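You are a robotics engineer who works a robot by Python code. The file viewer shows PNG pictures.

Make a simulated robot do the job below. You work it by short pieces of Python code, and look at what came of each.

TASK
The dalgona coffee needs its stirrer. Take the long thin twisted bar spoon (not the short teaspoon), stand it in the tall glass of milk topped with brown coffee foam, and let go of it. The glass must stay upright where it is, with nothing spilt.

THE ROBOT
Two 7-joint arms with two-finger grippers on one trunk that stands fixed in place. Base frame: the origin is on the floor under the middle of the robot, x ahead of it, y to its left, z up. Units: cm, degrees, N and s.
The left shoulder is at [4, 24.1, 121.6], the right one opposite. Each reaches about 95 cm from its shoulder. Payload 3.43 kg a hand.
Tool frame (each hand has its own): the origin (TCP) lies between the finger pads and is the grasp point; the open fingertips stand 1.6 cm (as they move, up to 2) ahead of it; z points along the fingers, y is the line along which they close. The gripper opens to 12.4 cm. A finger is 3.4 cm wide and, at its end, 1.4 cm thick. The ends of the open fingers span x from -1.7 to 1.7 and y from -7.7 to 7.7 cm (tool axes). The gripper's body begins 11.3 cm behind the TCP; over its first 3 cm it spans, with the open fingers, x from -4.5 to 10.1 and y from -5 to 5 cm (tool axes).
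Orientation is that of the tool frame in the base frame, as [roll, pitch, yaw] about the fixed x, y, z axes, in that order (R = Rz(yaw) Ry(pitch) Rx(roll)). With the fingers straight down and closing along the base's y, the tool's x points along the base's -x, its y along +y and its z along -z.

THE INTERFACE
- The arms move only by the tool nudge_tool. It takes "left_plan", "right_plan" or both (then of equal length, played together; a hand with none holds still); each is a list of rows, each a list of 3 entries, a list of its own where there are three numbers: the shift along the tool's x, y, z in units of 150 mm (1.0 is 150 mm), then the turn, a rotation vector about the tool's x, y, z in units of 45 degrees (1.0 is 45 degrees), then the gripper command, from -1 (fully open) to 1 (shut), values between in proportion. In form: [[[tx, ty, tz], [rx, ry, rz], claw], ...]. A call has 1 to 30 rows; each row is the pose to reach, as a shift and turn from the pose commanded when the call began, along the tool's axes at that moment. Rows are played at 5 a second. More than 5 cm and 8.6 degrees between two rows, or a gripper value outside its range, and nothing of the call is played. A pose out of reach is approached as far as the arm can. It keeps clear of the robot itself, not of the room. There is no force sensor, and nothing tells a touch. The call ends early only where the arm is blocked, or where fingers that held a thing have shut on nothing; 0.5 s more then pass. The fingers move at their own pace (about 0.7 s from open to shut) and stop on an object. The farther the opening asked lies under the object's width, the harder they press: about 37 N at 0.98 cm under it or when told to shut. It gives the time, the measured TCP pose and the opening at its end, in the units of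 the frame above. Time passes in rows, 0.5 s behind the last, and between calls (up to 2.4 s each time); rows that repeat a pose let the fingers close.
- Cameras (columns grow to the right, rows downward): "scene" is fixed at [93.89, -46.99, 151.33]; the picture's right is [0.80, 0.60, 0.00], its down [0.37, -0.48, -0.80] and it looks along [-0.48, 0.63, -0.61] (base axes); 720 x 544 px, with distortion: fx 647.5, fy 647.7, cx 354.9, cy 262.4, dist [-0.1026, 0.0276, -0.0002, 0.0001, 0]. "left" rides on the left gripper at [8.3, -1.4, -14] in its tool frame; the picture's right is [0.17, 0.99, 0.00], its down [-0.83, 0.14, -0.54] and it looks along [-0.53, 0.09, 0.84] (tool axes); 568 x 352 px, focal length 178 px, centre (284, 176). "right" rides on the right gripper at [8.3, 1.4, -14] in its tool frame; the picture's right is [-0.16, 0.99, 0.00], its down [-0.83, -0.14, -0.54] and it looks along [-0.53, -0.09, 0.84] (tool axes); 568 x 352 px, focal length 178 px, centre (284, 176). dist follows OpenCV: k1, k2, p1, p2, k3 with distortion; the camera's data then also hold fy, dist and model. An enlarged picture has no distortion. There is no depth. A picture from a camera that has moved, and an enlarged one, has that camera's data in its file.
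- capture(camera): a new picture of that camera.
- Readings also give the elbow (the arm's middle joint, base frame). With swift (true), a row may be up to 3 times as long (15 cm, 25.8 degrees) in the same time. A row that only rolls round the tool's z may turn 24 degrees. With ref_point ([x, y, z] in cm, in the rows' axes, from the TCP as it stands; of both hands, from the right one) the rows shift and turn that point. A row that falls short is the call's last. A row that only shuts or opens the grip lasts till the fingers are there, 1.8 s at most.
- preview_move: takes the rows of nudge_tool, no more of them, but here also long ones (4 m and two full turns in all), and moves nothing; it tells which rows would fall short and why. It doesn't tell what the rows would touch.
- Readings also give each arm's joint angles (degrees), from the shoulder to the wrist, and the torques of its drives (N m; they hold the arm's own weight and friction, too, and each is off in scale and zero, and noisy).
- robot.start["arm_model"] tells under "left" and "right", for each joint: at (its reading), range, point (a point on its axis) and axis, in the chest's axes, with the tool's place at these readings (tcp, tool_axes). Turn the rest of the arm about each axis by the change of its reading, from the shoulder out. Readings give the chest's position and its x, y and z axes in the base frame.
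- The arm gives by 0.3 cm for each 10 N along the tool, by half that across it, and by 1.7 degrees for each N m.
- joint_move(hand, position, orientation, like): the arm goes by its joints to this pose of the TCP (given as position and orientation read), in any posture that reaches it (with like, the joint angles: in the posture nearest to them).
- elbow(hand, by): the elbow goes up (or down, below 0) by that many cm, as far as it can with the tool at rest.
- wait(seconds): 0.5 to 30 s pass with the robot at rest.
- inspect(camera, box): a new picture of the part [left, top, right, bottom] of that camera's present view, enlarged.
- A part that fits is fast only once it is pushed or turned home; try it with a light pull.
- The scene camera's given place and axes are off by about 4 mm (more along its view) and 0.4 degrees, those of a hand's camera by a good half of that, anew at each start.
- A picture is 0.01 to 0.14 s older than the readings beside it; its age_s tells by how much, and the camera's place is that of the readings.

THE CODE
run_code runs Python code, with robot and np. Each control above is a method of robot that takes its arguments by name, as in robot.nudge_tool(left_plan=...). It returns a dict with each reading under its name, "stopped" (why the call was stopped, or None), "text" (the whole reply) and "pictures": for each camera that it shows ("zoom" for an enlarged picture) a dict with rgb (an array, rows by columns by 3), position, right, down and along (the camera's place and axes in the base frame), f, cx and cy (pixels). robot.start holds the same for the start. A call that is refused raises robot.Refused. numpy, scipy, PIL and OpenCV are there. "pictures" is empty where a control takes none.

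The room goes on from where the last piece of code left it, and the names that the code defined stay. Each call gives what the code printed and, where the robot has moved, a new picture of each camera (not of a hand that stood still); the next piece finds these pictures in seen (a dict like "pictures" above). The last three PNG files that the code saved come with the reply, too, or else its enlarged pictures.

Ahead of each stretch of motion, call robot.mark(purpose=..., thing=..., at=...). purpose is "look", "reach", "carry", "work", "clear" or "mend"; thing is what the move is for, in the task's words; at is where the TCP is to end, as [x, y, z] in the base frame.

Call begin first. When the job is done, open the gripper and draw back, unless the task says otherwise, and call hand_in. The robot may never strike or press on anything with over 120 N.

Request:
begin()

```text
The code runs in /workdir/runs/start0.
time: 0.0
left_position: [35.85, 20.87, 118.54]
left_orientation: [-180.0, -0.1, -172.9]
left_finger_gap: 12.39
left_joint angles: [113.3, 52.2, -77.4, 123.8, -110.3, 135.3, -145.8]
left_joint torques: [16.74, -3.0, 6.11, -3.66, 0.05, -0.25, -0.05]
left_elbow: [26.65, 51.11, 131.89]
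right_position: [32.84, -9.45, 121.9]
right_orientation: [179.8, 0.0, -173.2]
right_finger_gap: 12.4
right_joint angles: [122.0, 33.9, -80.0, 119.6, -95.5, 123.4, -138.4]
right_joint torques: [12.24, -1.71, 11.74, -5.87, -0.09, 0.22, 0.17]
right_elbow: [31.05, -42.01, 138.94]
chest position: [-0.04, 0.01, 121.6]
chest axes: [[1.0, 0.0, 0.0], [0.0, 1.0, 0.0], [0.0, 0.0, 1.0]]
at 0 s; pictures: scene, right, left
```

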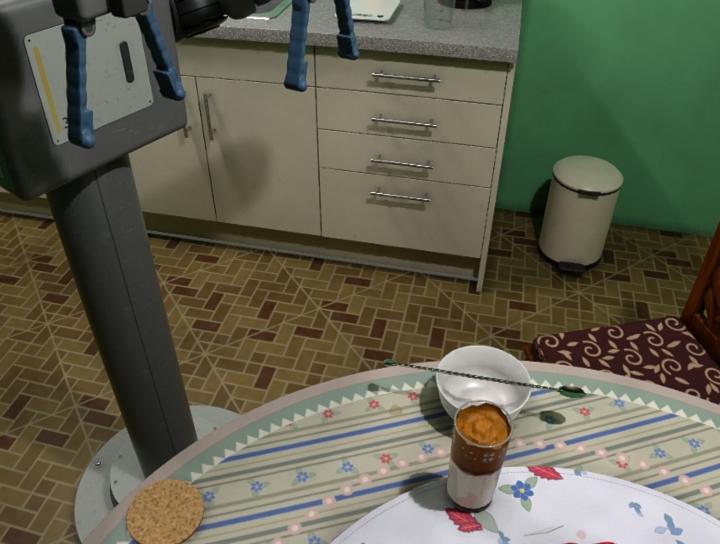

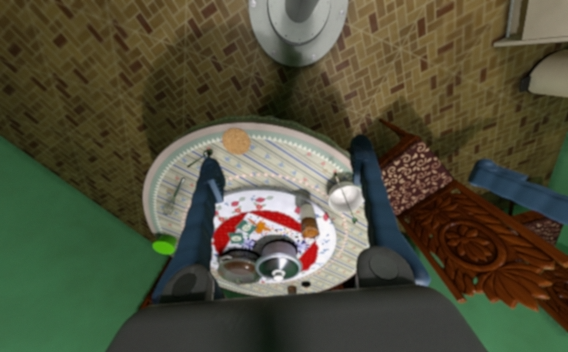

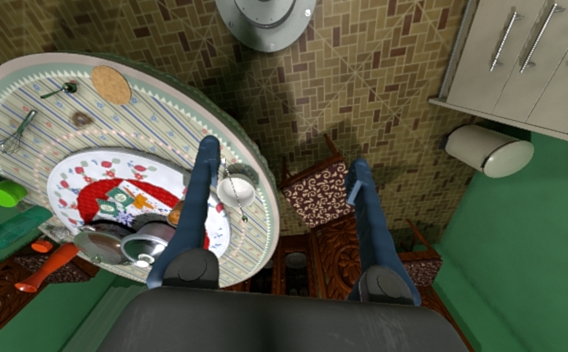

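```python
import json
from PIL import Image
print(robot.start.keys())
for k,v in robot.start['pictures'].items():
    print(k,{a:b for a,b in v.items() if a!='rgb'})
print(robot.start['arm_model'])
z1=robot.inspect(camera='scene',box=[370,320,610,520])
z2=robot.inspect(camera='left',box=[190,140,290,240])
z3=robot.inspect(camera='right',box=[280,160,380,250])
for z in (z1,z2,z3):
    print({a:(b if a!='rgb' else b.shape) for a,b in z['pictures']['zoom'].items()})
print(z1['text'])
```

```text
dict_keys(['stopped', 'text', 'time', 'left_position', 'left_orientation', 'left_finger_gap', 'left_joint angles', 'left_joint torques', 'left_elbow', 'right_position', 'right_orientation', 'right_finger_gap', 'right_joint angles', 'right_joint torques', 'right_elbow', 'chest position', 'chest axes', 'pictures', 'arm_model'])
scene {'position': array([ 93.89, -46.99, 151.33]), 'right': array([0.7966, 0.6045, 0.    ]), 'down': array([ 0.3666, -0.4831, -0.7951]), 'along': array([-0.4807,  0.6334, -0.6065]), 'f': 647.5, 'cx': 354.9, 'cy': 262.4, 'fy': 647.7, 'dist': array([-1.026e-01,  2.760e-02, -2.000e-04,  1.000e-04,  0.000e+00]), 'model': 'radial', 'age_s': 0.03}
right {'position': array([ 24.33,  -9.05, 136.02]), 'right': array([0.0476, 0.9989, 0.0023]), 'down': array([ 0.8415, -0.0414,  0.5387]), 'along': array([ 0.5382, -0.0237, -0.8426]), 'f': 177.9, 'cx': 284.0, 'cy': 176.0, 'age_s': 0.024}
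left {'position': array([ 27.81,  18.62, 132.36]), 'right': array([-2.872e-01,  9.579e-01, -3.000e-04]), 'down': array([0.807 , 0.2422, 0.5386]), 'along': array([ 0.516 ,  0.1544, -0.8425]), 'f': 177.9, 'cx': 284.0, 'cy': 176.0, 'age_s': 0.027}
{'left': {'at': [113.3, 52.23, -77.44, 123.81, -110.32, 135.31, -145.8], 'range': [[-66.0, 170.0], [-23.0, 147.0], [-147.0, 147.0], [2.0, 144.0], [-164.0, 164.0], [-164.0, 164.0], [-172.0, 172.0]], 'point': [[4.0, 16.83, 0.0], [4.0, 24.12, 0.0], [10.18, 32.81, 2.66], [26.55, 51.21, 10.45], [31.27, 42.25, 14.99], [35.89, 21.06, 21.43], [35.88, 21.05, 15.93]], 'axis': [[0.0, -1.0, 0.0], [-0.3956, 0.0, 0.9184], [-0.5626, -0.7904, -0.2423], [0.544, -0.1332, -0.8285], [-0.2042, 0.9366, -0.2847], [0.3952, 0.7716, 0.4984], [0.0006, 0.002, 1.0]], 'slides': [False, False, False, False, False, False, False], 'tcp': [35.87, 21.01, -3.07], 'tool_axes': [[-0.9924, -0.1231, 0.0009], [-0.1231, 0.9924, -0.0019], [-0.0006, -0.002, -1.0]]}, 'right': {'at': [121.96, 33.94, -80.02, 119.6, -95.49, 123.35, -138.43], 'range': [[-66.0, 170.0], [-23.0, 147.0], [-147.0, 147.0], [2.0, 144.0], [-164.0, 164.0], [-164.0, 164.0], [-172.0, 172.0]], 'point': [[4.0, -16.84, 0.0], [4.0, -24.13, 0.0], [11.73, -30.26, 4.83], [30.95, -42.02, 17.45], [33.21, -31.78, 21.07], [32.71, -9.46, 24.78], [32.71, -9.45, 19.28]], 'axis': [[0.0, -1.0, 0.0], [0.5293, 0.0, -0.8484], [0.7039, -0.5583, 0.4391], [-0.6034, -0.1438, 0.7844], [-0.0218, 0.9862, 0.164], [-0.648, 0.5757, -0.4986], [-0.0006, 0.0019, -1.0]], 'slides': [False, False, False, False, False, False, False], 'tcp': [32.7, -9.42, 0.28], 'tool_axes': [[-0.9929, -0.1191, 0.0004], [-0.1191, 0.9929, 0.002], [-0.0006, 0.0019, -1.0]]}}
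{'position': array([ 93.89, -46.99, 151.33]), 'right': array([0.7966, 0.6045, 0.    ]), 'down': array([ 0.3666, -0.4831, -0.7951]), 'along': array([-0.4807,  0.6334, -0.6065]), 'f': 1698.9, 'cx': -5.3, 'cy': -151.4, 'age_s': 0.03, 'rgb': (546, 720, 3)}
{'position': array([ 27.81,  18.62, 132.36]), 'right': array([-2.872e-01,  9.579e-01, -3.000e-04]), 'down': array([0.807 , 0.2422, 0.5386]), 'along': array([ 0.516 ,  0.1544, -0.8425]), 'f': 626.3, 'cx': 438.9, 'cy': 126.7, 'age_s': 0.027, 'rgb': (352, 568, 3)}
{'position': array([ 24.33,  -9.05, 136.02]), 'right': array([0.0476, 0.9989, 0.0023]), 'down': array([ 0.8415, -0.0414,  0.5387]), 'along': array([ 0.5382, -0.0237, -0.8426]), 'f': 695.9, 'cx': 104.1, 'cy': 62.6, 'age_s': 0.024, 'rgb': (352, 568, 3)}
2.62 times; it has an f, cx and cy of its own
at 0 s; pictures: 002_zoom.png, 003_zoom.png, 004_zoom.png
```

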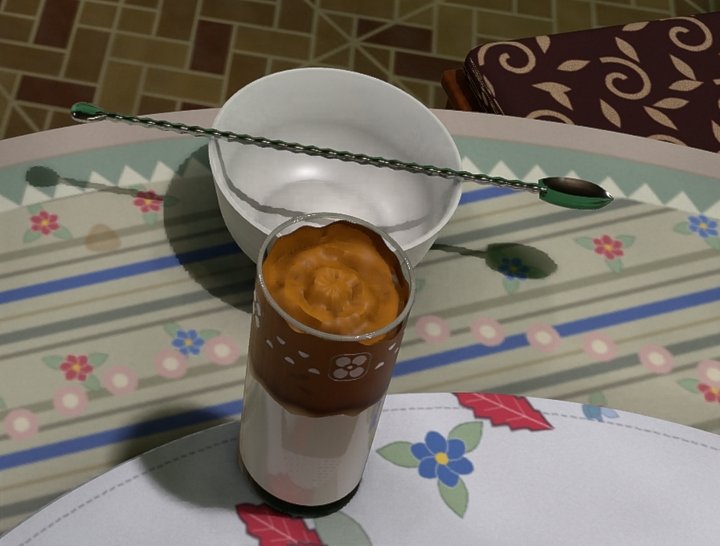

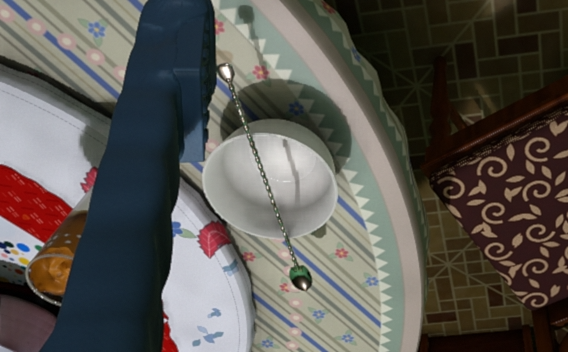

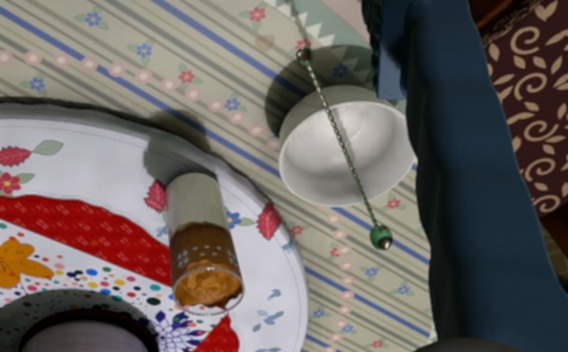

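```python
def ray(p,u,v):
    d=np.array(p['along'])+np.array(p['right'])*(u-p['cx'])/p['f']+np.array(p['down'])*(v-p['cy'])/p.get('fy',p['f'])
    return np.array(p['position'],float),d/np.linalg.norm(d)
def tri(rs):
    A=np.zeros((3,3));b=np.zeros(3)
    for o,d in rs:
        M=np.eye(3)-np.outer(d,d);A+=M;b+=M@o
    x=np.linalg.solve(A,b)
    return x,[round(float(np.linalg.norm(np.cross(x-o,d))),2) for o,d in rs]
def proj(p,X):
    q=np.array(X,float)-p['position'];z=q@p['along']
    return np.stack([p['cx']+p['f']*(q@p['right'])/z,p['cy']+p.get('fy',p['f'])*(q@p['down'])/z],-1)
def onz(p,u,v,z):
    o,d=ray(p,u,v);return o+d*(z-o[2])/d[2]
S,L,R_=[z['pictures']['zoom'] for z in (z1,z2,z3)]
np.set_printoptions(precision=2,suppress=True)
print('knob',tri([ray(S,84,111),ray(L,226,71),ray(R_,303,54)]))
print('tip',tri([ray(S,613,198),ray(L,304,291),ray(R_,386,250)]))
print('neck',tri([ray(S,541,187),ray(L,297,266),ray(R_,378,226)]))
print('glass rim',tri([ray(S,335,276),ray(R_,208,288)]))
print('bowl rim',tri([ray(S,336,150),ray(L,270,186),ray(R_,347,153)]))
a=robot.inspect(camera='scene',box=[370,335,490,425])
b=robot.inspect(camera='scene',box=[490,345,610,435])
c=robot.inspect(camera='scene',box=[400,390,560,520])
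```

```text
knob (array([58.11,  7.8 , 83.03]), [0.42, 0.26, 0.46])
tip (array([83.67, 19.34, 83.15]), [0.31, 0.31, 0.36])
neck (array([80.3 , 17.98, 82.89]), [0.36, 0.29, 0.32])
glass rim (array([77.29, -1.58, 93.01]), [0.29, 0.29])
bowl rim (array([70.32, 13.57, 82.69]), [0.7, 0.36, 0.5])
at 0 s; pictures: 005_zoom.png, 006_zoom.png, 007_zoom.png
```

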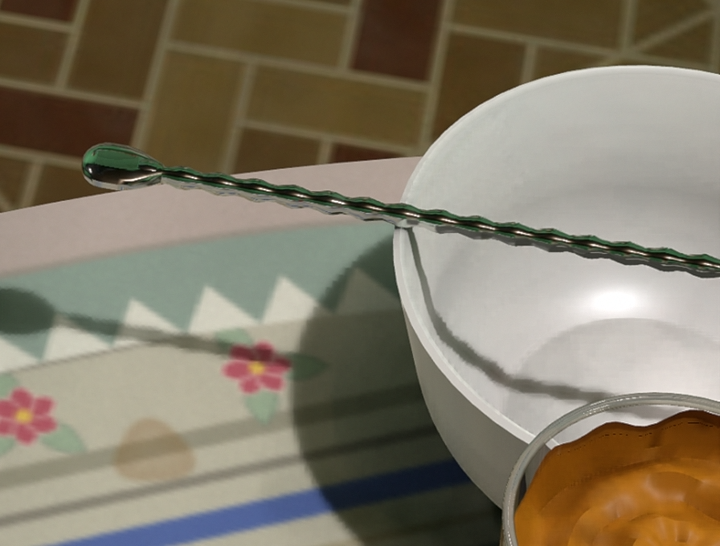

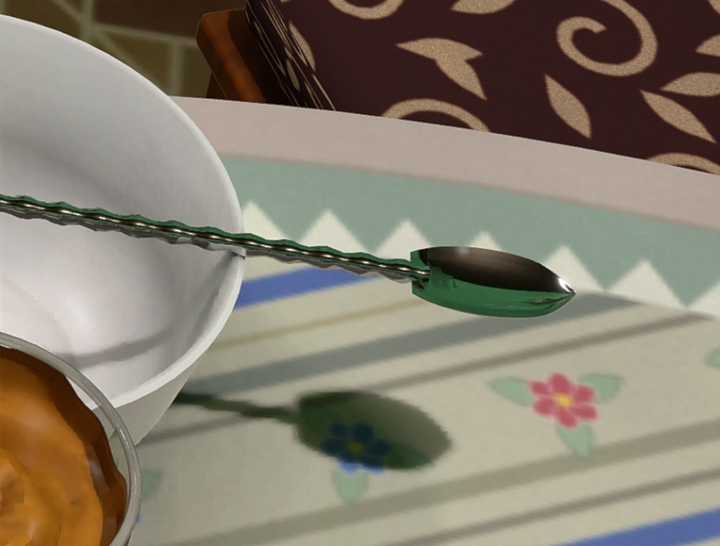

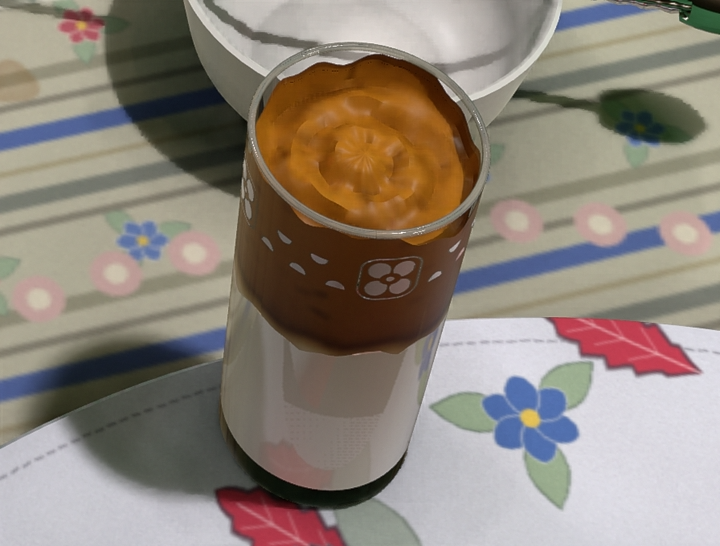

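```python
SA,SB,SC=[z['pictures']['zoom'] for z in (a,b,c)]
RG=robot.inspect(camera='right',box=[278,185,338,245])['pictures']['zoom']
RW=robot.inspect(camera='right',box=[130,110,400,310])['pictures']['zoom']
LG=robot.inspect(camera='left',box=[160,150,270,235])['pictures']['zoom']
# table features
print('blue flower mat',tri([ray(S,442,458),ray(R_,233,219)]))
print('red leaf',tri([ray(S,500,410),ray(R_,268,220),ray(L,213,238)]))
print('red flower',tri([ray(S,148,201),ray(R_,304,44),ray(L,261,73)]))
print('red flower2',tri([ray(S,44,223),ray(R_,258,14),ray(L,218,27)]))
print('red flower3',tri([ray(S,608,247),ray(R_,393,204),ray(L,340,253)]))
print('blue',tri([ray(S,188,342),ray(R_,232,104)]))
```

```text
blue flower mat (array([82.56,  3.06, 79.07]), [0.11, 0.11])
red leaf (array([83.57,  7.63, 78.17]), [0.31, 0.47, 0.34])
red flower (array([61.41,  9.82, 76.15]), [0.4, 0.37, 0.15])
red flower2 (array([57.64,  5.  , 76.11]), [0.33, 0.43, 0.23])
red flower3 (array([83.71, 22.53, 76.18]), [0.33, 0.37, 0.34])
blue (array([68.46,  2.85, 76.47]), [0.36, 0.36])
at 0 s; pictures: 008_zoom.png, 009_zoom.png, 010_zoom.png
```

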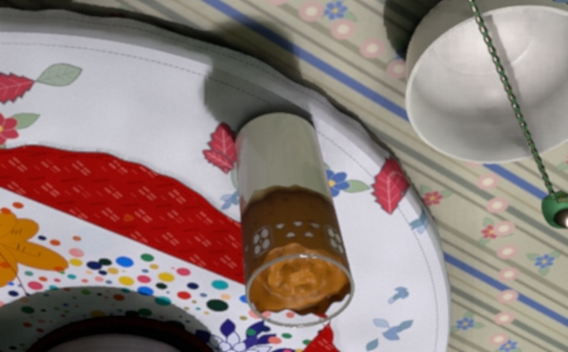

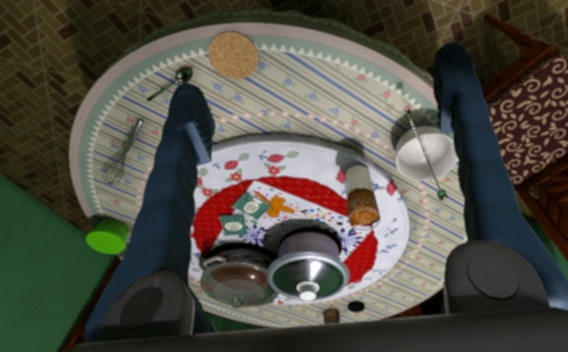

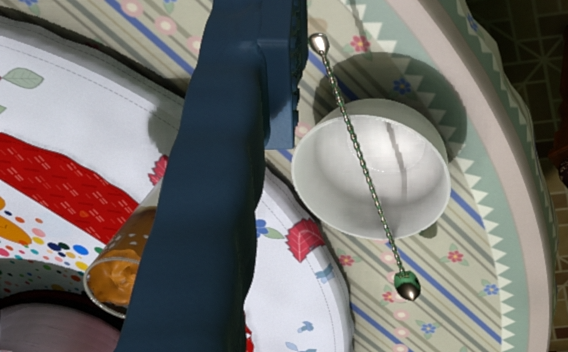

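```python
from scipy.spatial.transform import Rotation as Rot, Slerp
from scipy.optimize import least_squares
import cv2
M=robot.start['arm_model']['left']; chest=np.array(robot.start['chest position'])
q_at=np.array(M['at']); rng=np.array(M['range'])
def fk(q):
    R=np.eye(3);t=np.zeros(3);pts=[]
    for i in range(7):
        p=np.array(M['point'][i]);ax=np.array(M['axis'][i]);ax=ax/np.linalg.norm(ax)
        pts.append(R@p+t+chest)
        Ri=Rot.from_rotvec(ax*np.radians(q[i]-q_at[i])).as_matrix()
        t=t+R@(p-Ri@p);R=R@Ri
    return R@np.array(M['tcp'])+t+chest, R@np.array(M['tool_axes']).T, np.array(pts)
def ik(P,Rm,q0):
    def f(q):
        p,R,_=fk(q)
        return np.r_[p-P,30*Rot.from_matrix(R@Rm.T).as_rotvec(),0.003*(q-q0),0.03*((q-rng.mean(1))/(rng[:,1]-rng[:,0])*2)**3]
    r=least_squares(f,np.clip(q0,rng[:,0]+1.1,rng[:,1]-1.1),bounds=(rng[:,0]+1,rng[:,1]-1))
    return r.x,np.linalg.norm(r.fun[:6])
# bundle adjustment
def adj(p,d):
    Rd=Rot.from_rotvec(np.radians(d[3:])).as_matrix()
    o=dict(p);o['position']=p['position']+d[:3]
    for k in('right','down','along'):o[k]=Rd@p[k]
    return o
obs={
'knob':[('s',SA,108,166),('l',LG,319,43),('r',R_,303,54)],
'tip':[('s',SB,575,292),('l',LG,412,300),('r',R_,386,250)],
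'neck':[('s',SB,415,273),('l',LG,403,272),('r',RG,553,195)],
'f1':[('s',SA,256,369),('r',R_,304,44),('l',LG,359,44)],
'f2':[('s',SA,23,415),('r',R_,258,14),('l',L,218,27)],
'f3':[('s',SB,563,401),('r',R_,393,204),('l',LG,455,258)],
'f4':[('s',SC,143,241),('r',RG,336,10)],
'm1':[('s',SC,530,418),('r',RG,334,184)],
}
names=list(obs)
rim_s=[(349,44),(420,58),(469,99),(486,150),(469,203),(430,227),(385,234),(320,219),(272,182),(251,125),(266,79),(300,54)]
rim_r=[(246,292),(258,312),(297,326),(335,313),(353,285),(335,259),(298,252),(262,265)]
rim_l=[(85,283),(93,299),(110,311),(92,266),(108,258)]
def circ_res(p,pts,c,r):
    th=np.linspace(0,2*np.pi,1440);C=proj(p,c+r*np.c_[np.cos(th),np.sin(th),0*th])
    out=[]
    for u in pts:
        i=np.argmin(np.linalg.norm(C[:-1]-u,axis=1));t=C[i+1]-C[i];t/=np.linalg.norm(t);w=np.array(u)-C[i]
        out.append((t[0]*w[1]-t[1]*w[0])/p['f'])
    return np.array(out)
def res(x):
    D={'s':x[:6],'l':x[6:12],'r':x[12:18]};P=x[18:18+3*len(names)].reshape(-1,3);g=x[-5:-2];gr=x[-2];zt=x[-1]
    r=[D['s']/np.array([.45]*3+[.35]*3),D['l']/np.array([.25]*3+[.25]*3),D['r']/np.array([.25]*3+[.25]*3)]
    for n,X in zip(names,P):
        for c,p,u,v in obs[n]:
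            r.append((proj(adj(p,D[c]),X)-[u,v])/p['f']/(0.0006 if c=='s' else 0.002))
        if n[0]=='f':r.append([(X[2]-zt)/0.03])
    r+= [circ_res(adj(SC,D['s']),rim_s,g,gr)/0.0006,circ_res(adj(RG,D['r']),rim_r,g,gr)/0.002,circ_res(adj(LG,D['l']),rim_l,g,gr)/0.003]
    return np.concatenate(r)
x0=np.r_[np.zeros(18),np.concatenate([tri([ray(p,u,v) for c,p,u,v in obs[n]])[0] for n in names]),77.3,-1.6,93,3.3,76]
sol=least_squares(res,x0);x=sol.x
print(sol.cost,x[:18].reshape(3,6));PP=dict(zip(names,x[18:-5].reshape(-1,3)));print(PP,x[-5:])
DS=x[:6]
def graspR(s,obl,roll):
    s=s/np.linalg.norm(s);n=np.cross([0,0,1],s);dn=np.array([0,0,-1.])
    w=np.cos(np.radians(roll))*dn-np.sin(np.radians(roll))*n
    z=np.cos(np.radians(obl))*w+np.sin(np.radians(obl))*s
    xx=-np.cos(np.radians(obl))*s+np.sin(np.radians(obl))*w
    return np.c_[xx,np.cross(z,xx),z]
def finalR(yaw,pitch):
    h=np.array([np.cos(np.radians(yaw)),np.sin(np.radians(yaw)),0]);up=np.array([0,0,1.])
    z=np.cos(np.radians(pitch))*h-np.sin(np.radians(pitch))*up
    xx=np.sin(np.radians(pitch))*h+np.cos(np.radians(pitch))*up
    return np.c_[xx,np.cross(z,xx),z]
s=PP['tip']-PP['knob'];s[2]=0;s/=np.linalg.norm(s);print(s,np.degrees(np.arctan2(s[1],s[0])))
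G=PP['knob']+3.2*s
for obl,roll in[(0,0),(25,0),(25,20)]:
    Rg=graspR(s,obl,roll);qg,e=ik(G,Rg,q_at);print('grasp',obl,roll,qg,e,fk(qg)[2][3])
    for yaw in(-30,-50,-70):
        Rf=finalR(yaw,obl);sl=Slerp([0,1],Rot.from_matrix([Rg,Rf]));q=qg;em=0;Q=[]
        for t in np.linspace(0,1,12):
            q,e=ik(G+[0,0,12]+(np.array([77.3,-1.6,121])-G-[0,0,12])*t,sl(t).as_matrix(),q);em=max(em,e);Q.append(q)
        q2,e=ik(np.array([77.3,-1.6,104.5]),Rf,q)
        print('  ',yaw,round(np.degrees(Rot.from_matrix(Rf@Rg.T).magnitude())),q,q2,round(em,2),round(e,2),fk(q2)[2][3])
```

```text
9.636566656253352 [[ 0.   -0.22  0.08 -0.23 -0.09  0.19]
 [-0.05 -0.1   0.04 -0.01 -0.02 -0.13]
 [ 0.05  0.17 -0.06 -0.01  0.21  0.1 ]]
{'knob': array([57.99,  7.63, 82.78]), 'tip': array([83.57, 19.32, 82.88]), 'neck': array([80.27, 17.82, 82.65]), 'f1': array([61.37,  9.65, 75.85]), 'f2': array([57.55,  4.87, 75.85]), 'f3': array([83.65, 22.52, 75.85]), 'f4': array([68.39,  2.92, 75.85]), 'm1': array([82.5 ,  2.86, 78.61])} [77.23 -1.52 92.79  3.29 75.85]
[0.91 0.42 0.  ] 24.567889638439183
grasp 0 0 [  75.43   19.05  -89.2    70.75 -131.78   98.21 -132.98] 0.0021499637598558713 [ 38.47  33.13 112.67]
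   -30 142 [  53.95    9.74  -31.64   87.95 -163.     44.63   -2.49] [  35.69    2.33  -25.25   83.14 -163.     28.4   -13.04] 1.83 0.0 [27.64 24.29 93.48]
   -50 129 [  56.26   10.49  -26.38   78.81 -124.32   47.23  -39.11] [  42.33    6.67  -22.53   71.29 -108.77   40.6   -66.23] 0.0 0.0 [30.69 27.2  96.54]
   -70 117 [ 67.48  11.47 -31.02  54.49 -88.94  64.29 -78.61] [  57.07    7.78  -28.36   43.64  -84.12   66.86 -101.71] 0.0 0.0 [ 36.08  27.62 104.07]
grasp 25 0 [  74.85   21.03  -95.69   89.78 -159.81   98.99 -110.81] 0.0020494811938869544 [ 37.96  34.38 112.07]
   -30 142 [  72.28   12.26  -43.67   81.99 -163.     77.01   -1.73] [  61.57   18.23  -56.33   83.21 -163.     55.9    13.6 ] 0.0 0.0 [ 36.09  33.12 106.17]
   -50 129 [  71.28   10.61  -32.98   71.21 -140.22   76.61  -34.72] [  54.69   10.62  -32.39   72.53 -138.69   63.58  -39.87] 0.0 0.0 [ 35.12  29.24 102.76]
   -70 117 [  80.56    9.13  -36.02   46.8  -114.89   83.8   -69.65] [  65.25    9.26  -34.77   48.71 -112.99   75.08  -77.71] 0.0 0.0 [ 38.13  28.27 108.67]
grasp 25 20 [  66.14   32.6   -87.58  100.69 -163.     80.19  -97.64] 0.003651469367775615 [ 33.77  41.24 108.56]
   -30 129 [  72.28   12.26  -43.68   81.99 -163.     77.01   -1.73] [  61.57   18.23  -56.33   83.21 -163.     55.9    13.6 ] 0.0 0.0 [ 36.09  33.12 106.17]
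   -50 117 [  72.77   12.69  -37.08   71.21 -136.16   73.55  -32.25] [  56.27   12.87  -36.71   72.53 -135.04   60.46  -37.02] 0.0 0.0 [ 35.4   30.47 103.62]
   -70 107 [  81.45   10.26  -39.67   46.8  -110.69   81.81  -68.94] [  66.16   10.46  -38.44   48.71 -108.85   73.05  -77.  ] 0.0 0.0 [ 38.22  28.87 109.13]
at 0 s; pictures: none, as the robot has not moved
```

```python
def RM(o): return Rot.from_euler('xyz',o,degrees=True).as_matrix()
cmdP=np.array([35.84,20.95,118.54]);cmdR=RM(robot.start['left_orientation']);cmdG=-1.0
def claw(gap): return float(np.clip(1-2*gap/12.4,-1,1))
def rows_of(poses):
    return [[(cmdR.T@(P-cmdP)/15).tolist(),(np.degrees(Rot.from_matrix(cmdR.T@R).as_rotvec())/45).tolist(),float(g)] for P,R,g in poses]
def steps(poses):
    pp=[(cmdP,cmdR,0)]+list(poses)
    return max(np.linalg.norm(a[0]-b[0]) for a,b in zip(pp,pp[1:])),max(np.degrees(Rot.from_matrix(a[1].T@b[1]).magnitude()) for a,b in zip(pp,pp[1:]))
def play(poses):
    global cmdP,cmdR,cmdG,last
    last=robot.nudge_tool(left_plan=rows_of(poses))
    cmdP,cmdR,cmdG=poses[-1]
    print(last['text']);print('stopped',last['stopped'],'cmd',cmdP,'err',np.array(last['left_position'])-cmdP,np.degrees(Rot.from_matrix(RM(last['left_orientation'])@cmdR.T).as_rotvec()))
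    return last
def ease(t): 
    t=np.clip(t,0,1);return t*t*(3-2*t)
def bez(C,t):
    C=[np.array(c,float) for c in C]
    while len(C)>1:C=[a+(b-a)*t for a,b in zip(C,C[1:])]
    return C[0]
def rint(R0,R1,t): return Rot.from_rotvec(Rot.from_matrix(R1@R0.T).as_rotvec()*t).as_matrix()@R0
SAa=adj(SA,DS)
for nm,u,v,z in[('end',82,162,82.75),('kneck',162,175,82.75),('rim',394,226,82.5)]:
    print(nm,(onz(SAa,u,v,z)-PP['knob'])@s)
Rg=graspR(s,20,0);G=PP['knob']+3.1*s
Pre=G-7*Rg[:,2]
N=14
poses=[(bez([cmdP,Pre-10*Rg[:,2],Pre],ease(i/N)),rint(cmdR,Rg,ease(i/N)),-1+(claw(5)+1)*ease(i/N)) for i in range(1,N+1)]
print(steps(poses))
pv=robot.preview_move(left_plan=rows_of(poses+[(G,Rg,0.2)]));print(pv['text'])
```

```text
end -0.6662814104590733
kneck 1.3146747385415987
rim 7.02089953318092
(np.float64(4.767713590119344), np.float64(2.8274833173486003))
every row is in reach
at 0 s; pictures: scene
```

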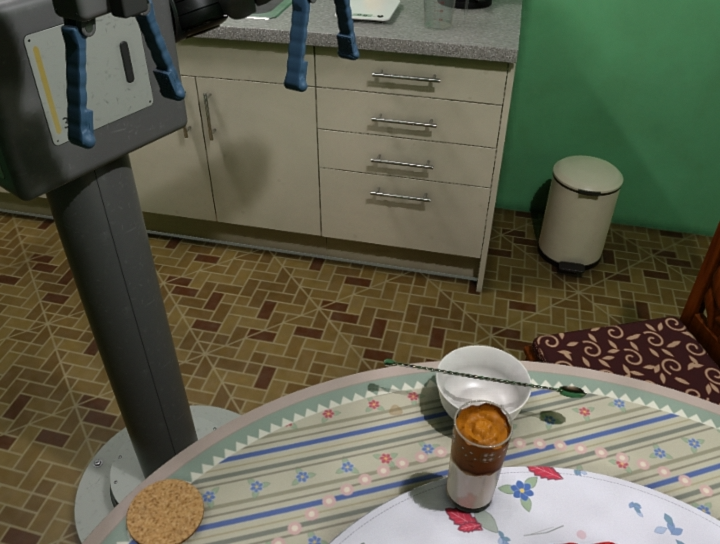

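```python
G=PP['knob']+3.5*s;Pre=G-7*Rg[:,2]
N=15
poses=[(bez([cmdP,Pre-10*Rg[:,2],Pre],ease(i/N)),rint(cmdR,Rg,ease(i/N)),-1+(claw(5)+1)*ease(i/N)) for i in range(1,N+1)]
robot.mark(purpose='reach',thing='long thin twisted bar spoon',at=G.tolist())
play(poses)
H1=robot.inspect(camera='left',box=[184,100,384,300])['pictures']['zoom']
S1=robot.inspect(camera='scene',box=[320,270,610,440])['pictures']['zoom']
print(proj(H1,[PP['knob'],G,PP['neck'],PP['tip']]),proj(adj(S1,DS),[PP['knob'],G,PP['neck'],PP['tip'],Pre]))
```

```text
time: 3.4
left_position: [59.11, 8.17, 89.4]
left_orientation: [-179.9, 19.7, -155.4]
left_finger_gap: 5.09
left_joint angles: [84.3, 22.4, -96.8, 94.3, -147.2, 101.8, -112.0]
left_joint torques: [24.81, 0.23, 8.37, 0.6, -0.42, -0.46, -0.1]
left_elbow: [38.78, 34.77, 117.61]
right_position: [32.84, -9.45, 121.9]
right_orientation: [179.8, 0.0, -173.2]
right_finger_gap: 12.4
right_joint angles: [122.0, 33.9, -80.0, 119.6, -95.5, 123.4, -138.4]
right_joint torques: [11.87, -1.05, 11.65, -5.91, -0.08, 0.21, 0.18]
right_elbow: [31.05, -42.01, 138.94]
left joints allow a turn about the tool's z of: [80.0, -290.0]
chest position: [-0.04, 0.01, 121.6]
chest axes: [[1.0, 0.0, 0.0], [0.0, 1.0, 0.0], [0.0, 0.0, 1.0]]
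stopped None cmd [59.    8.09 89.36] err [0.11 0.08 0.04] [-0.21  0.23 -0.  ]
[[291.29  30.79]
 [282.58  73.52]
 [256.58 200.95]
 [253.93 214.39]] [[166.73 287.16]
 [224.97 296.73]
 [590.87 358.34]
 [658.07 366.69]
 [189.38 209.57]]
at 3 s; pictures: scene, left, 014_zoom.png, 015_zoom.png
```

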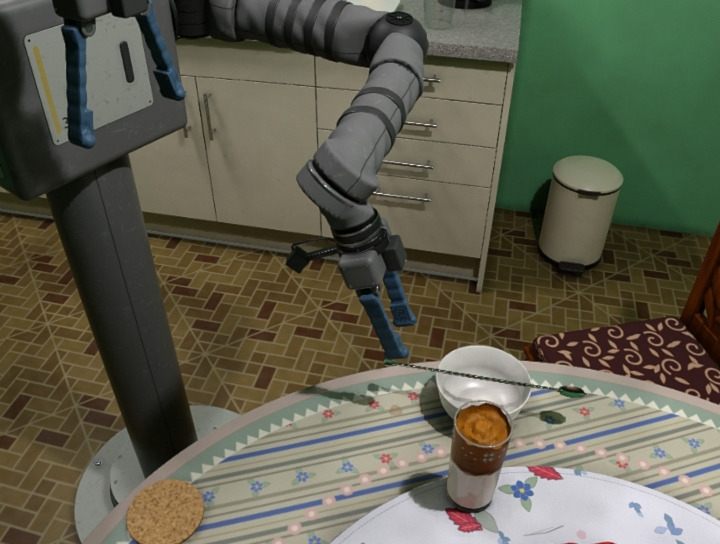

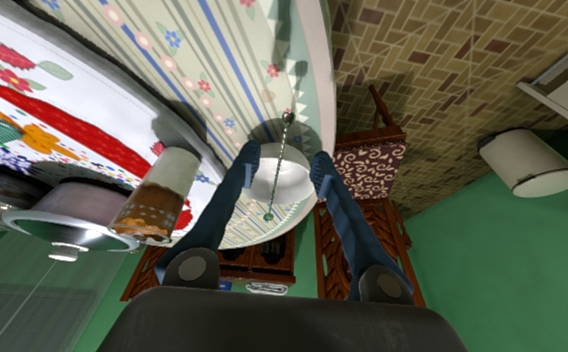

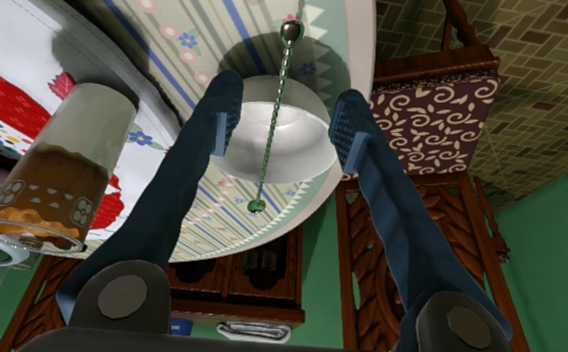

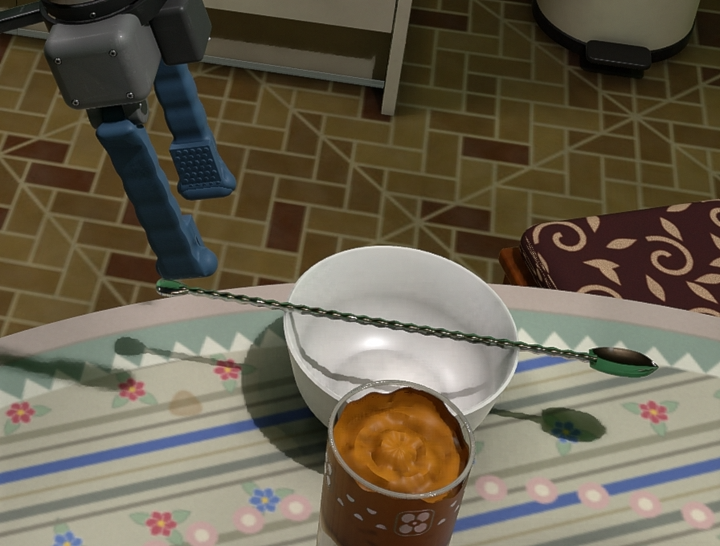

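```python
HG=robot.inspect(camera='left',box=[90,135,220,260])['pictures']['zoom']
Gg=G+0.15*Rg[:,2]-np.array([0.08,0.05,0])
N=6
poses=[(cmdP+(Gg-cmdP)*ease(i/N),Rg,claw(5-2*ease(i/N))) for i in range(1,N+1)]+[(Gg,Rg,1.0)]
play(poses)
H2=robot.inspect(camera='left',box=[224,120,344,240])['pictures']['zoom']
S2=robot.inspect(camera='scene',box=[340,290,600,430])['pictures']['zoom']
```

```text
time: 5.5
left_position: [61.24, 8.99, 82.56]
left_orientation: [-179.7, 20.1, -155.3]
left_finger_gap: 0.0
left_joint angles: [79.0, 20.7, -99.8, 86.5, -147.9, 92.5, -110.2]
left_joint torques: [25.25, 0.1, 8.15, 1.04, -0.36, -0.41, -0.04]
left_elbow: [38.69, 34.09, 114.31]
right_position: [32.84, -9.45, 121.9]
right_orientation: [179.8, 0.0, -173.2]
right_finger_gap: 12.4
right_joint angles: [122.0, 33.9, -80.0, 119.6, -95.5, 123.3, -138.4]
right_joint torques: [12.16, -1.21, 11.77, -5.81, -0.08, 0.24, 0.14]
right_elbow: [31.05, -42.01, 138.94]
left joints allow a turn about the tool's z of: [80.0, -290.0]
chest position: [-0.04, 0.01, 121.6]
chest axes: [[1.0, 0.0, 0.0], [0.0, 1.0, 0.0], [0.0, 0.0, 1.0]]
stopped None cmd [61.14  9.05 82.64] err [ 0.1  -0.06 -0.08] [-0.21 -0.21  0.03]
at 6 s; pictures: scene, left, 017_zoom.png, 019_zoom.png, 020_zoom.png
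```

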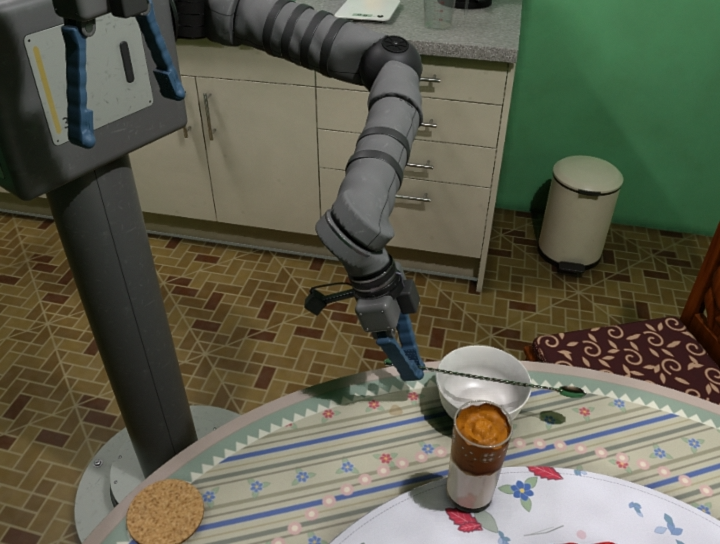

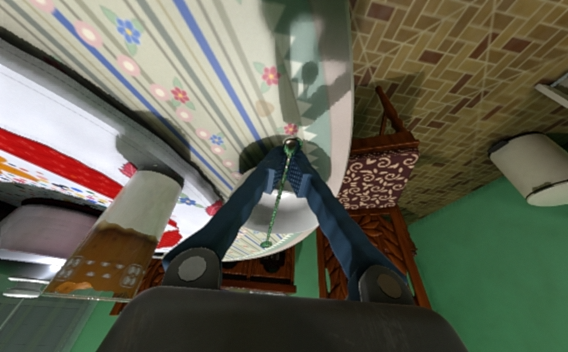

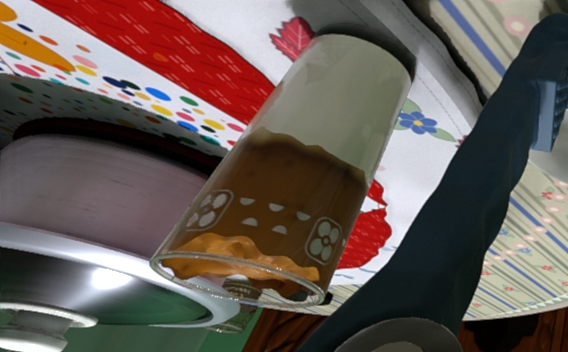

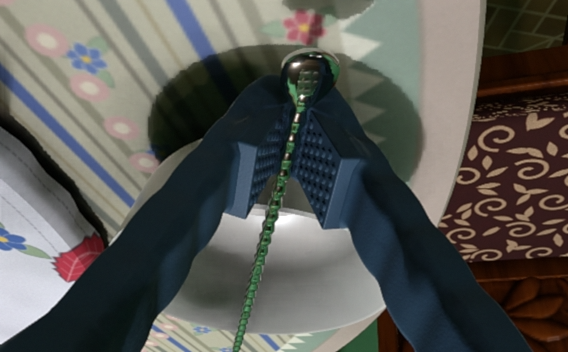

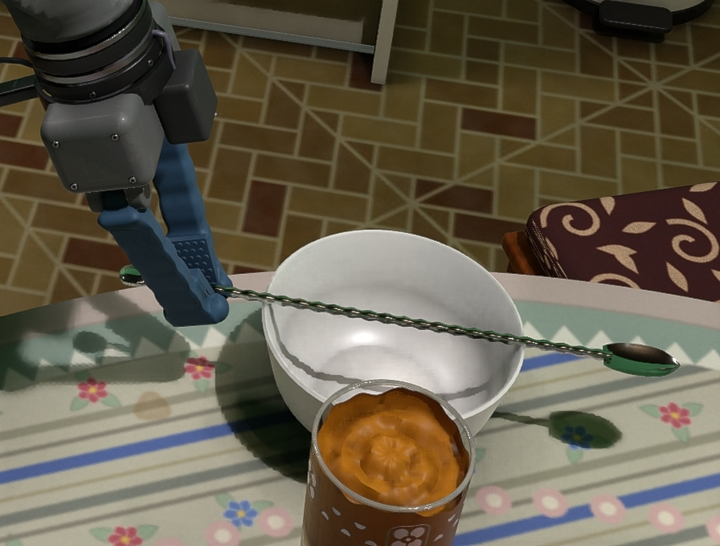

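```python
H3=robot.inspect(camera='left',box=[262,140,318,198])['pictures']['zoom']
S3=robot.inspect(camera='scene',box=[365,320,465,400])['pictures']['zoom']
S4=robot.inspect(camera='scene',box=[490,345,610,435])['pictures']['zoom']
Pm=np.array(last['left_position']);Rm=RM(last['left_orientation'])
def draw(p,pts,name,sc=2):
    im=cv2.resize(np.ascontiguousarray(p['rgb']),None,fx=sc,fy=sc,interpolation=cv2.INTER_CUBIC)
    for X in pts:
        u=(proj(p,X)+0.0)*sc;cv2.circle(im,(int(round(u[0])),int(round(u[1]))),2,(255,0,0),-1)
    Image.fromarray(im).save(name)
pts=[Pm+Rm@np.array([xx,0,zz]) for xx in(-1.7,1.7) for zz in(-2,-1,0,1,2)]
draw(H3,pts,'h3.png',3);draw(adj(S3,DS),pts,'s3.png');draw(adj(S4,DS),[PP['tip'],PP['neck']],'s4.png',1)
print(proj(H3,pts)*3)
r=robot.capture(camera='left');print(r['text'])
```

```text
[[ 663.8  1075.22]
 [ 667.29  947.11]
 [ 670.44  831.51]
 [ 673.3   726.67]
 [ 675.9   631.17]
 [ 785.71  464.88]
 [ 782.59  356.12]
 [ 779.82  259.23]
 [ 777.33  172.37]
 [ 775.09   94.05]]
taken
at 6 s; pictures: h3.png, s3.png, s4.png
```

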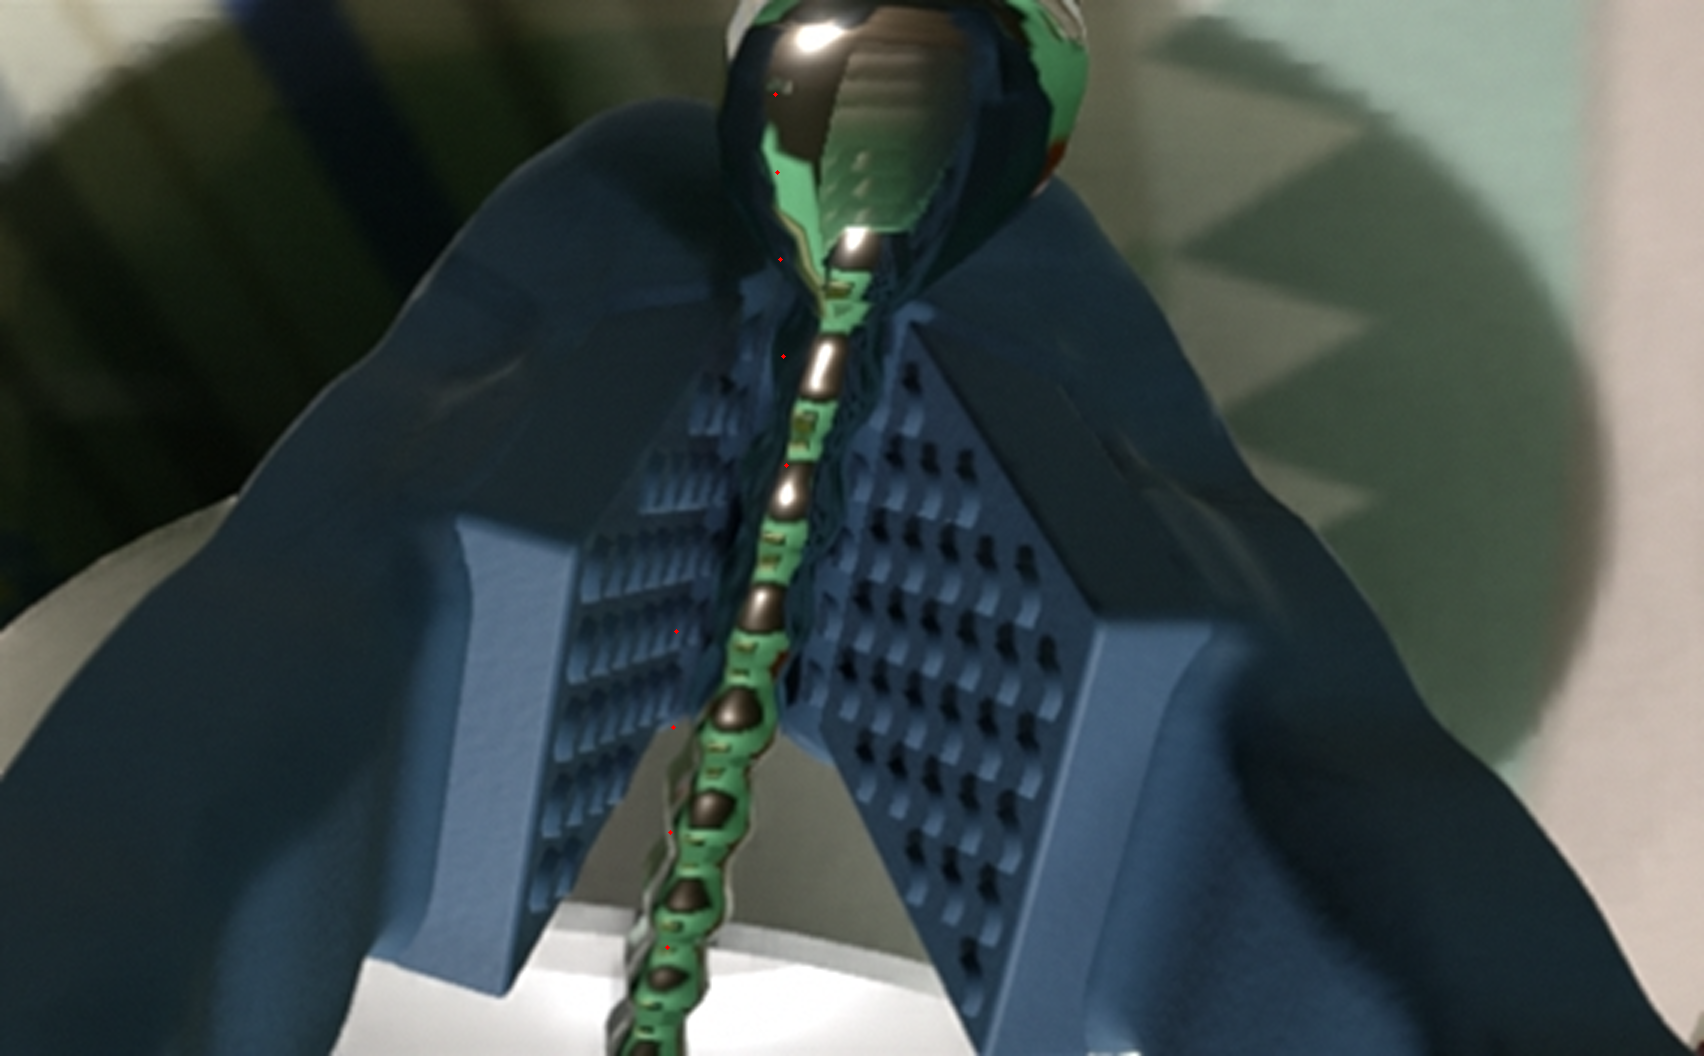

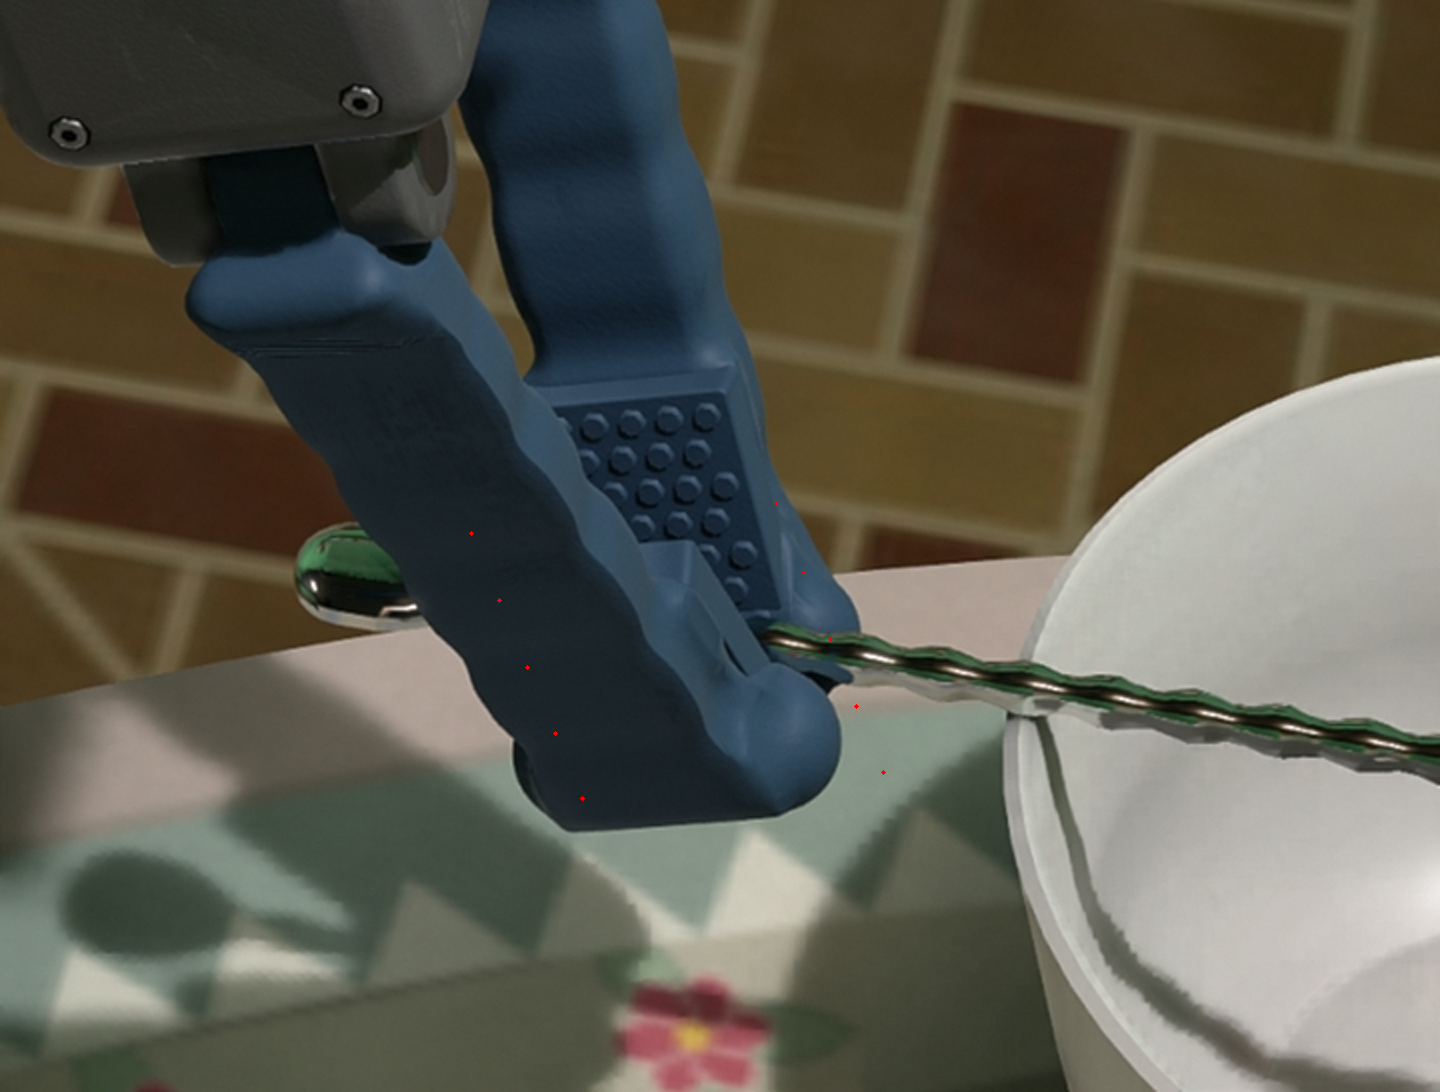

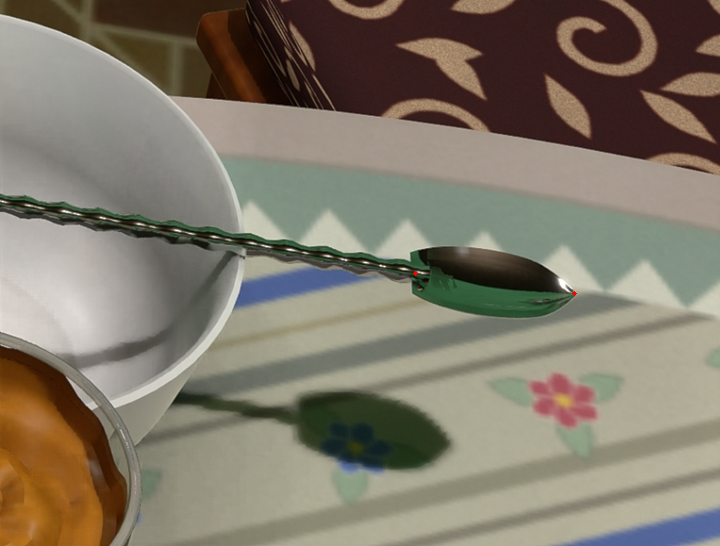

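```python
def tool(X): return Rm.T@(np.array(X)-Pm)
S3a=adj(S3,DS)
for nm,(a_,b_) in {'rear-x':((725,393),(985,1062)),'front-x':((780,608),(832,765))}.items():
    X,e=tri([ray(S3a,a_[0]/2,a_[1]/2),ray(H3,b_[0]/3,b_[1]/3)]);print(nm,tool(X),e)
def onx(p,u,v,xx):
    o,d=ray(p,u,v);o=tool(o);d=Rm.T@d;return o+d*(xx-o[0])/d[0]
for nm,u,v,xx in[('R rear+',1097,620,1.25),('L rear+',578,548,1.25),('R front+',912,322,1.25),('L front+',738,300,1.25),('R rear-',985,1062,-1.25),('L rear-',503,995,-1.25),('R front-',832,765,-1.25),('L front-',650,735,-1.25)]:
    print(nm,onx(H3,u/3,v/3,xx))
def shift(A,B,box):
    l,t,r,b=box
    a=cv2.cvtColor(np.ascontiguousarray(A['rgb'][t:b,l:r]),cv2.COLOR_RGB2GRAY).astype(np.float32);b_=cv2.cvtColor(np.ascontiguousarray(B['rgb'][t:b,l:r]),cv2.COLOR_RGB2GRAY).astype(np.float32)
    w=np.eye(2,3,dtype=np.float32);cc,w=cv2.findTransformECC(a,b_,w,cv2.MOTION_TRANSLATION);return cc,w[:,2]
print('spoon bowl',shift(SB,S4,(400,235,590,325)),'flower',shift(SB,S4,(500,360,620,470)))
SA2=robot.inspect(camera='scene',box=[370,335,490,425])['pictures']['zoom']
print('knob',shift(SA,SA2,(72,135,112,195)),'shaft',shift(SA,SA2,(420,195,700,285)))
F1=robot.inspect(camera='scene',box=[55,55,195,160])['pictures']['zoom']
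F2=robot.inspect(camera='right',box=[295,135,365,195])['pictures']['zoom']
F3=robot.inspect(camera='right',box=[185,145,245,210])['pictures']['zoom']
```

```text
rear-x [-1.04  1.4  -2.38] [0.03, 0.03]
front-x [-1.08  0.7   0.04] [0.1, 0.1]
R rear+ [ 1.25  1.44 -2.15]
L rear+ [ 1.25 -0.82 -2.17]
R front+ [1.25 0.75 0.46]
L front+ [ 1.25 -0.13  0.42]
R rear- [-1.25  1.47 -2.15]
L rear- [-1.25 -0.83 -2.11]
R front- [-1.25  0.8   0.17]
L front- [-1.25 -0.18  0.22]
spoon bowl (0.9971472162243841, array([-0.18,  0.13], dtype=float32)) flower (0.9888156070141217, array([-0.15,  0.04], dtype=float32))
knob (0.9764955144831176, array([ 0.17, -0.49], dtype=float32)) shaft (0.9944374172077822, array([ 0.13, -0.25], dtype=float32))
at 6 s; pictures: 027_zoom.png, 028_zoom.png, 029_zoom.png
```

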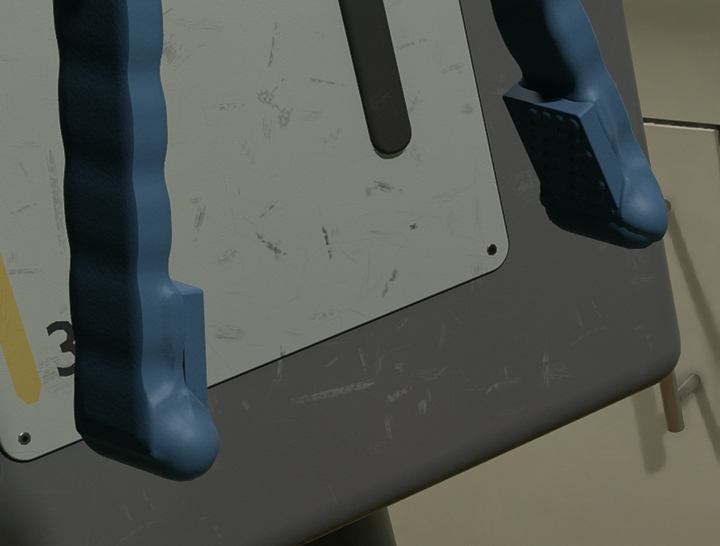

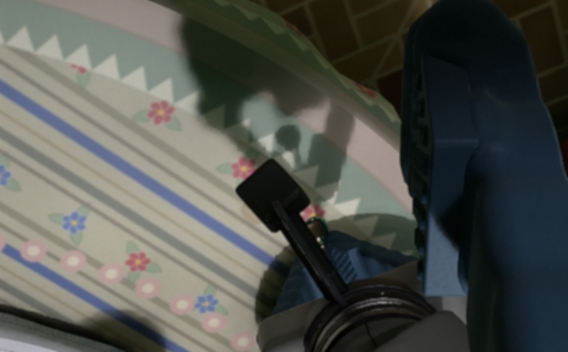

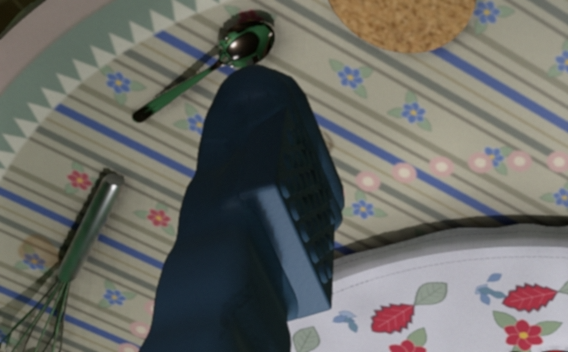

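```python
Rg2=graspR(s,10,0)
G2=G-np.array([0.08,0.05,0])-0.85*Rg2[:,2]
robot.mark(purpose='mend',thing='long thin twisted bar spoon',at=G2.tolist())
g=claw(1.8)
poses=[(cmdP,cmdR,g)]+[(cmdP+(G2-cmdP)*ease(i/3),rint(cmdR,Rg2,ease(i/3)),g) for i in (1,2,3)]+[(G2,Rg2,1.0)]
play(poses)
H3=robot.inspect(camera='left',box=[262,132,318,190])['pictures']['zoom']
S3=robot.inspect(camera='scene',box=[365,320,465,400])['pictures']['zoom']
S4=robot.inspect(camera='scene',box=[490,345,610,435])['pictures']['zoom']
```

```text
time: 7.9
left_position: [61.05, 8.91, 83.8]
left_orientation: [-179.8, 10.1, -155.3]
left_finger_gap: 0.45
left_joint angles: [79.4, 20.7, -96.1, 80.5, -136.5, 93.3, -120.0]
left_joint torques: [26.62, 0.04, 8.11, 1.01, -0.11, -0.33, -0.03]
left_elbow: [38.51, 34.02, 114.81]
right_position: [32.84, -9.45, 121.9]
right_orientation: [179.8, 0.0, -173.2]
right_finger_gap: 12.4
right_joint angles: [122.0, 33.9, -80.0, 119.6, -95.5, 123.3, -138.4]
right_joint torques: [12.13, -1.57, 11.81, -5.95, -0.1, 0.28, 0.18]
right_elbow: [31.05, -42.01, 138.94]
left joints allow a turn about the tool's z of: [60.0, -310.0]
chest position: [-0.04, 0.01, 121.6]
chest axes: [[1.0, 0.0, 0.0], [0.0, 1.0, 0.0], [0.0, 0.0, 1.0]]
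stopped None cmd [60.96  8.97 83.62] err [ 0.09 -0.06  0.18] [-0.14 -0.17  0.1 ]
at 8 s; pictures: scene, left, 031_zoom.png, 032_zoom.png, 033_zoom.png
```

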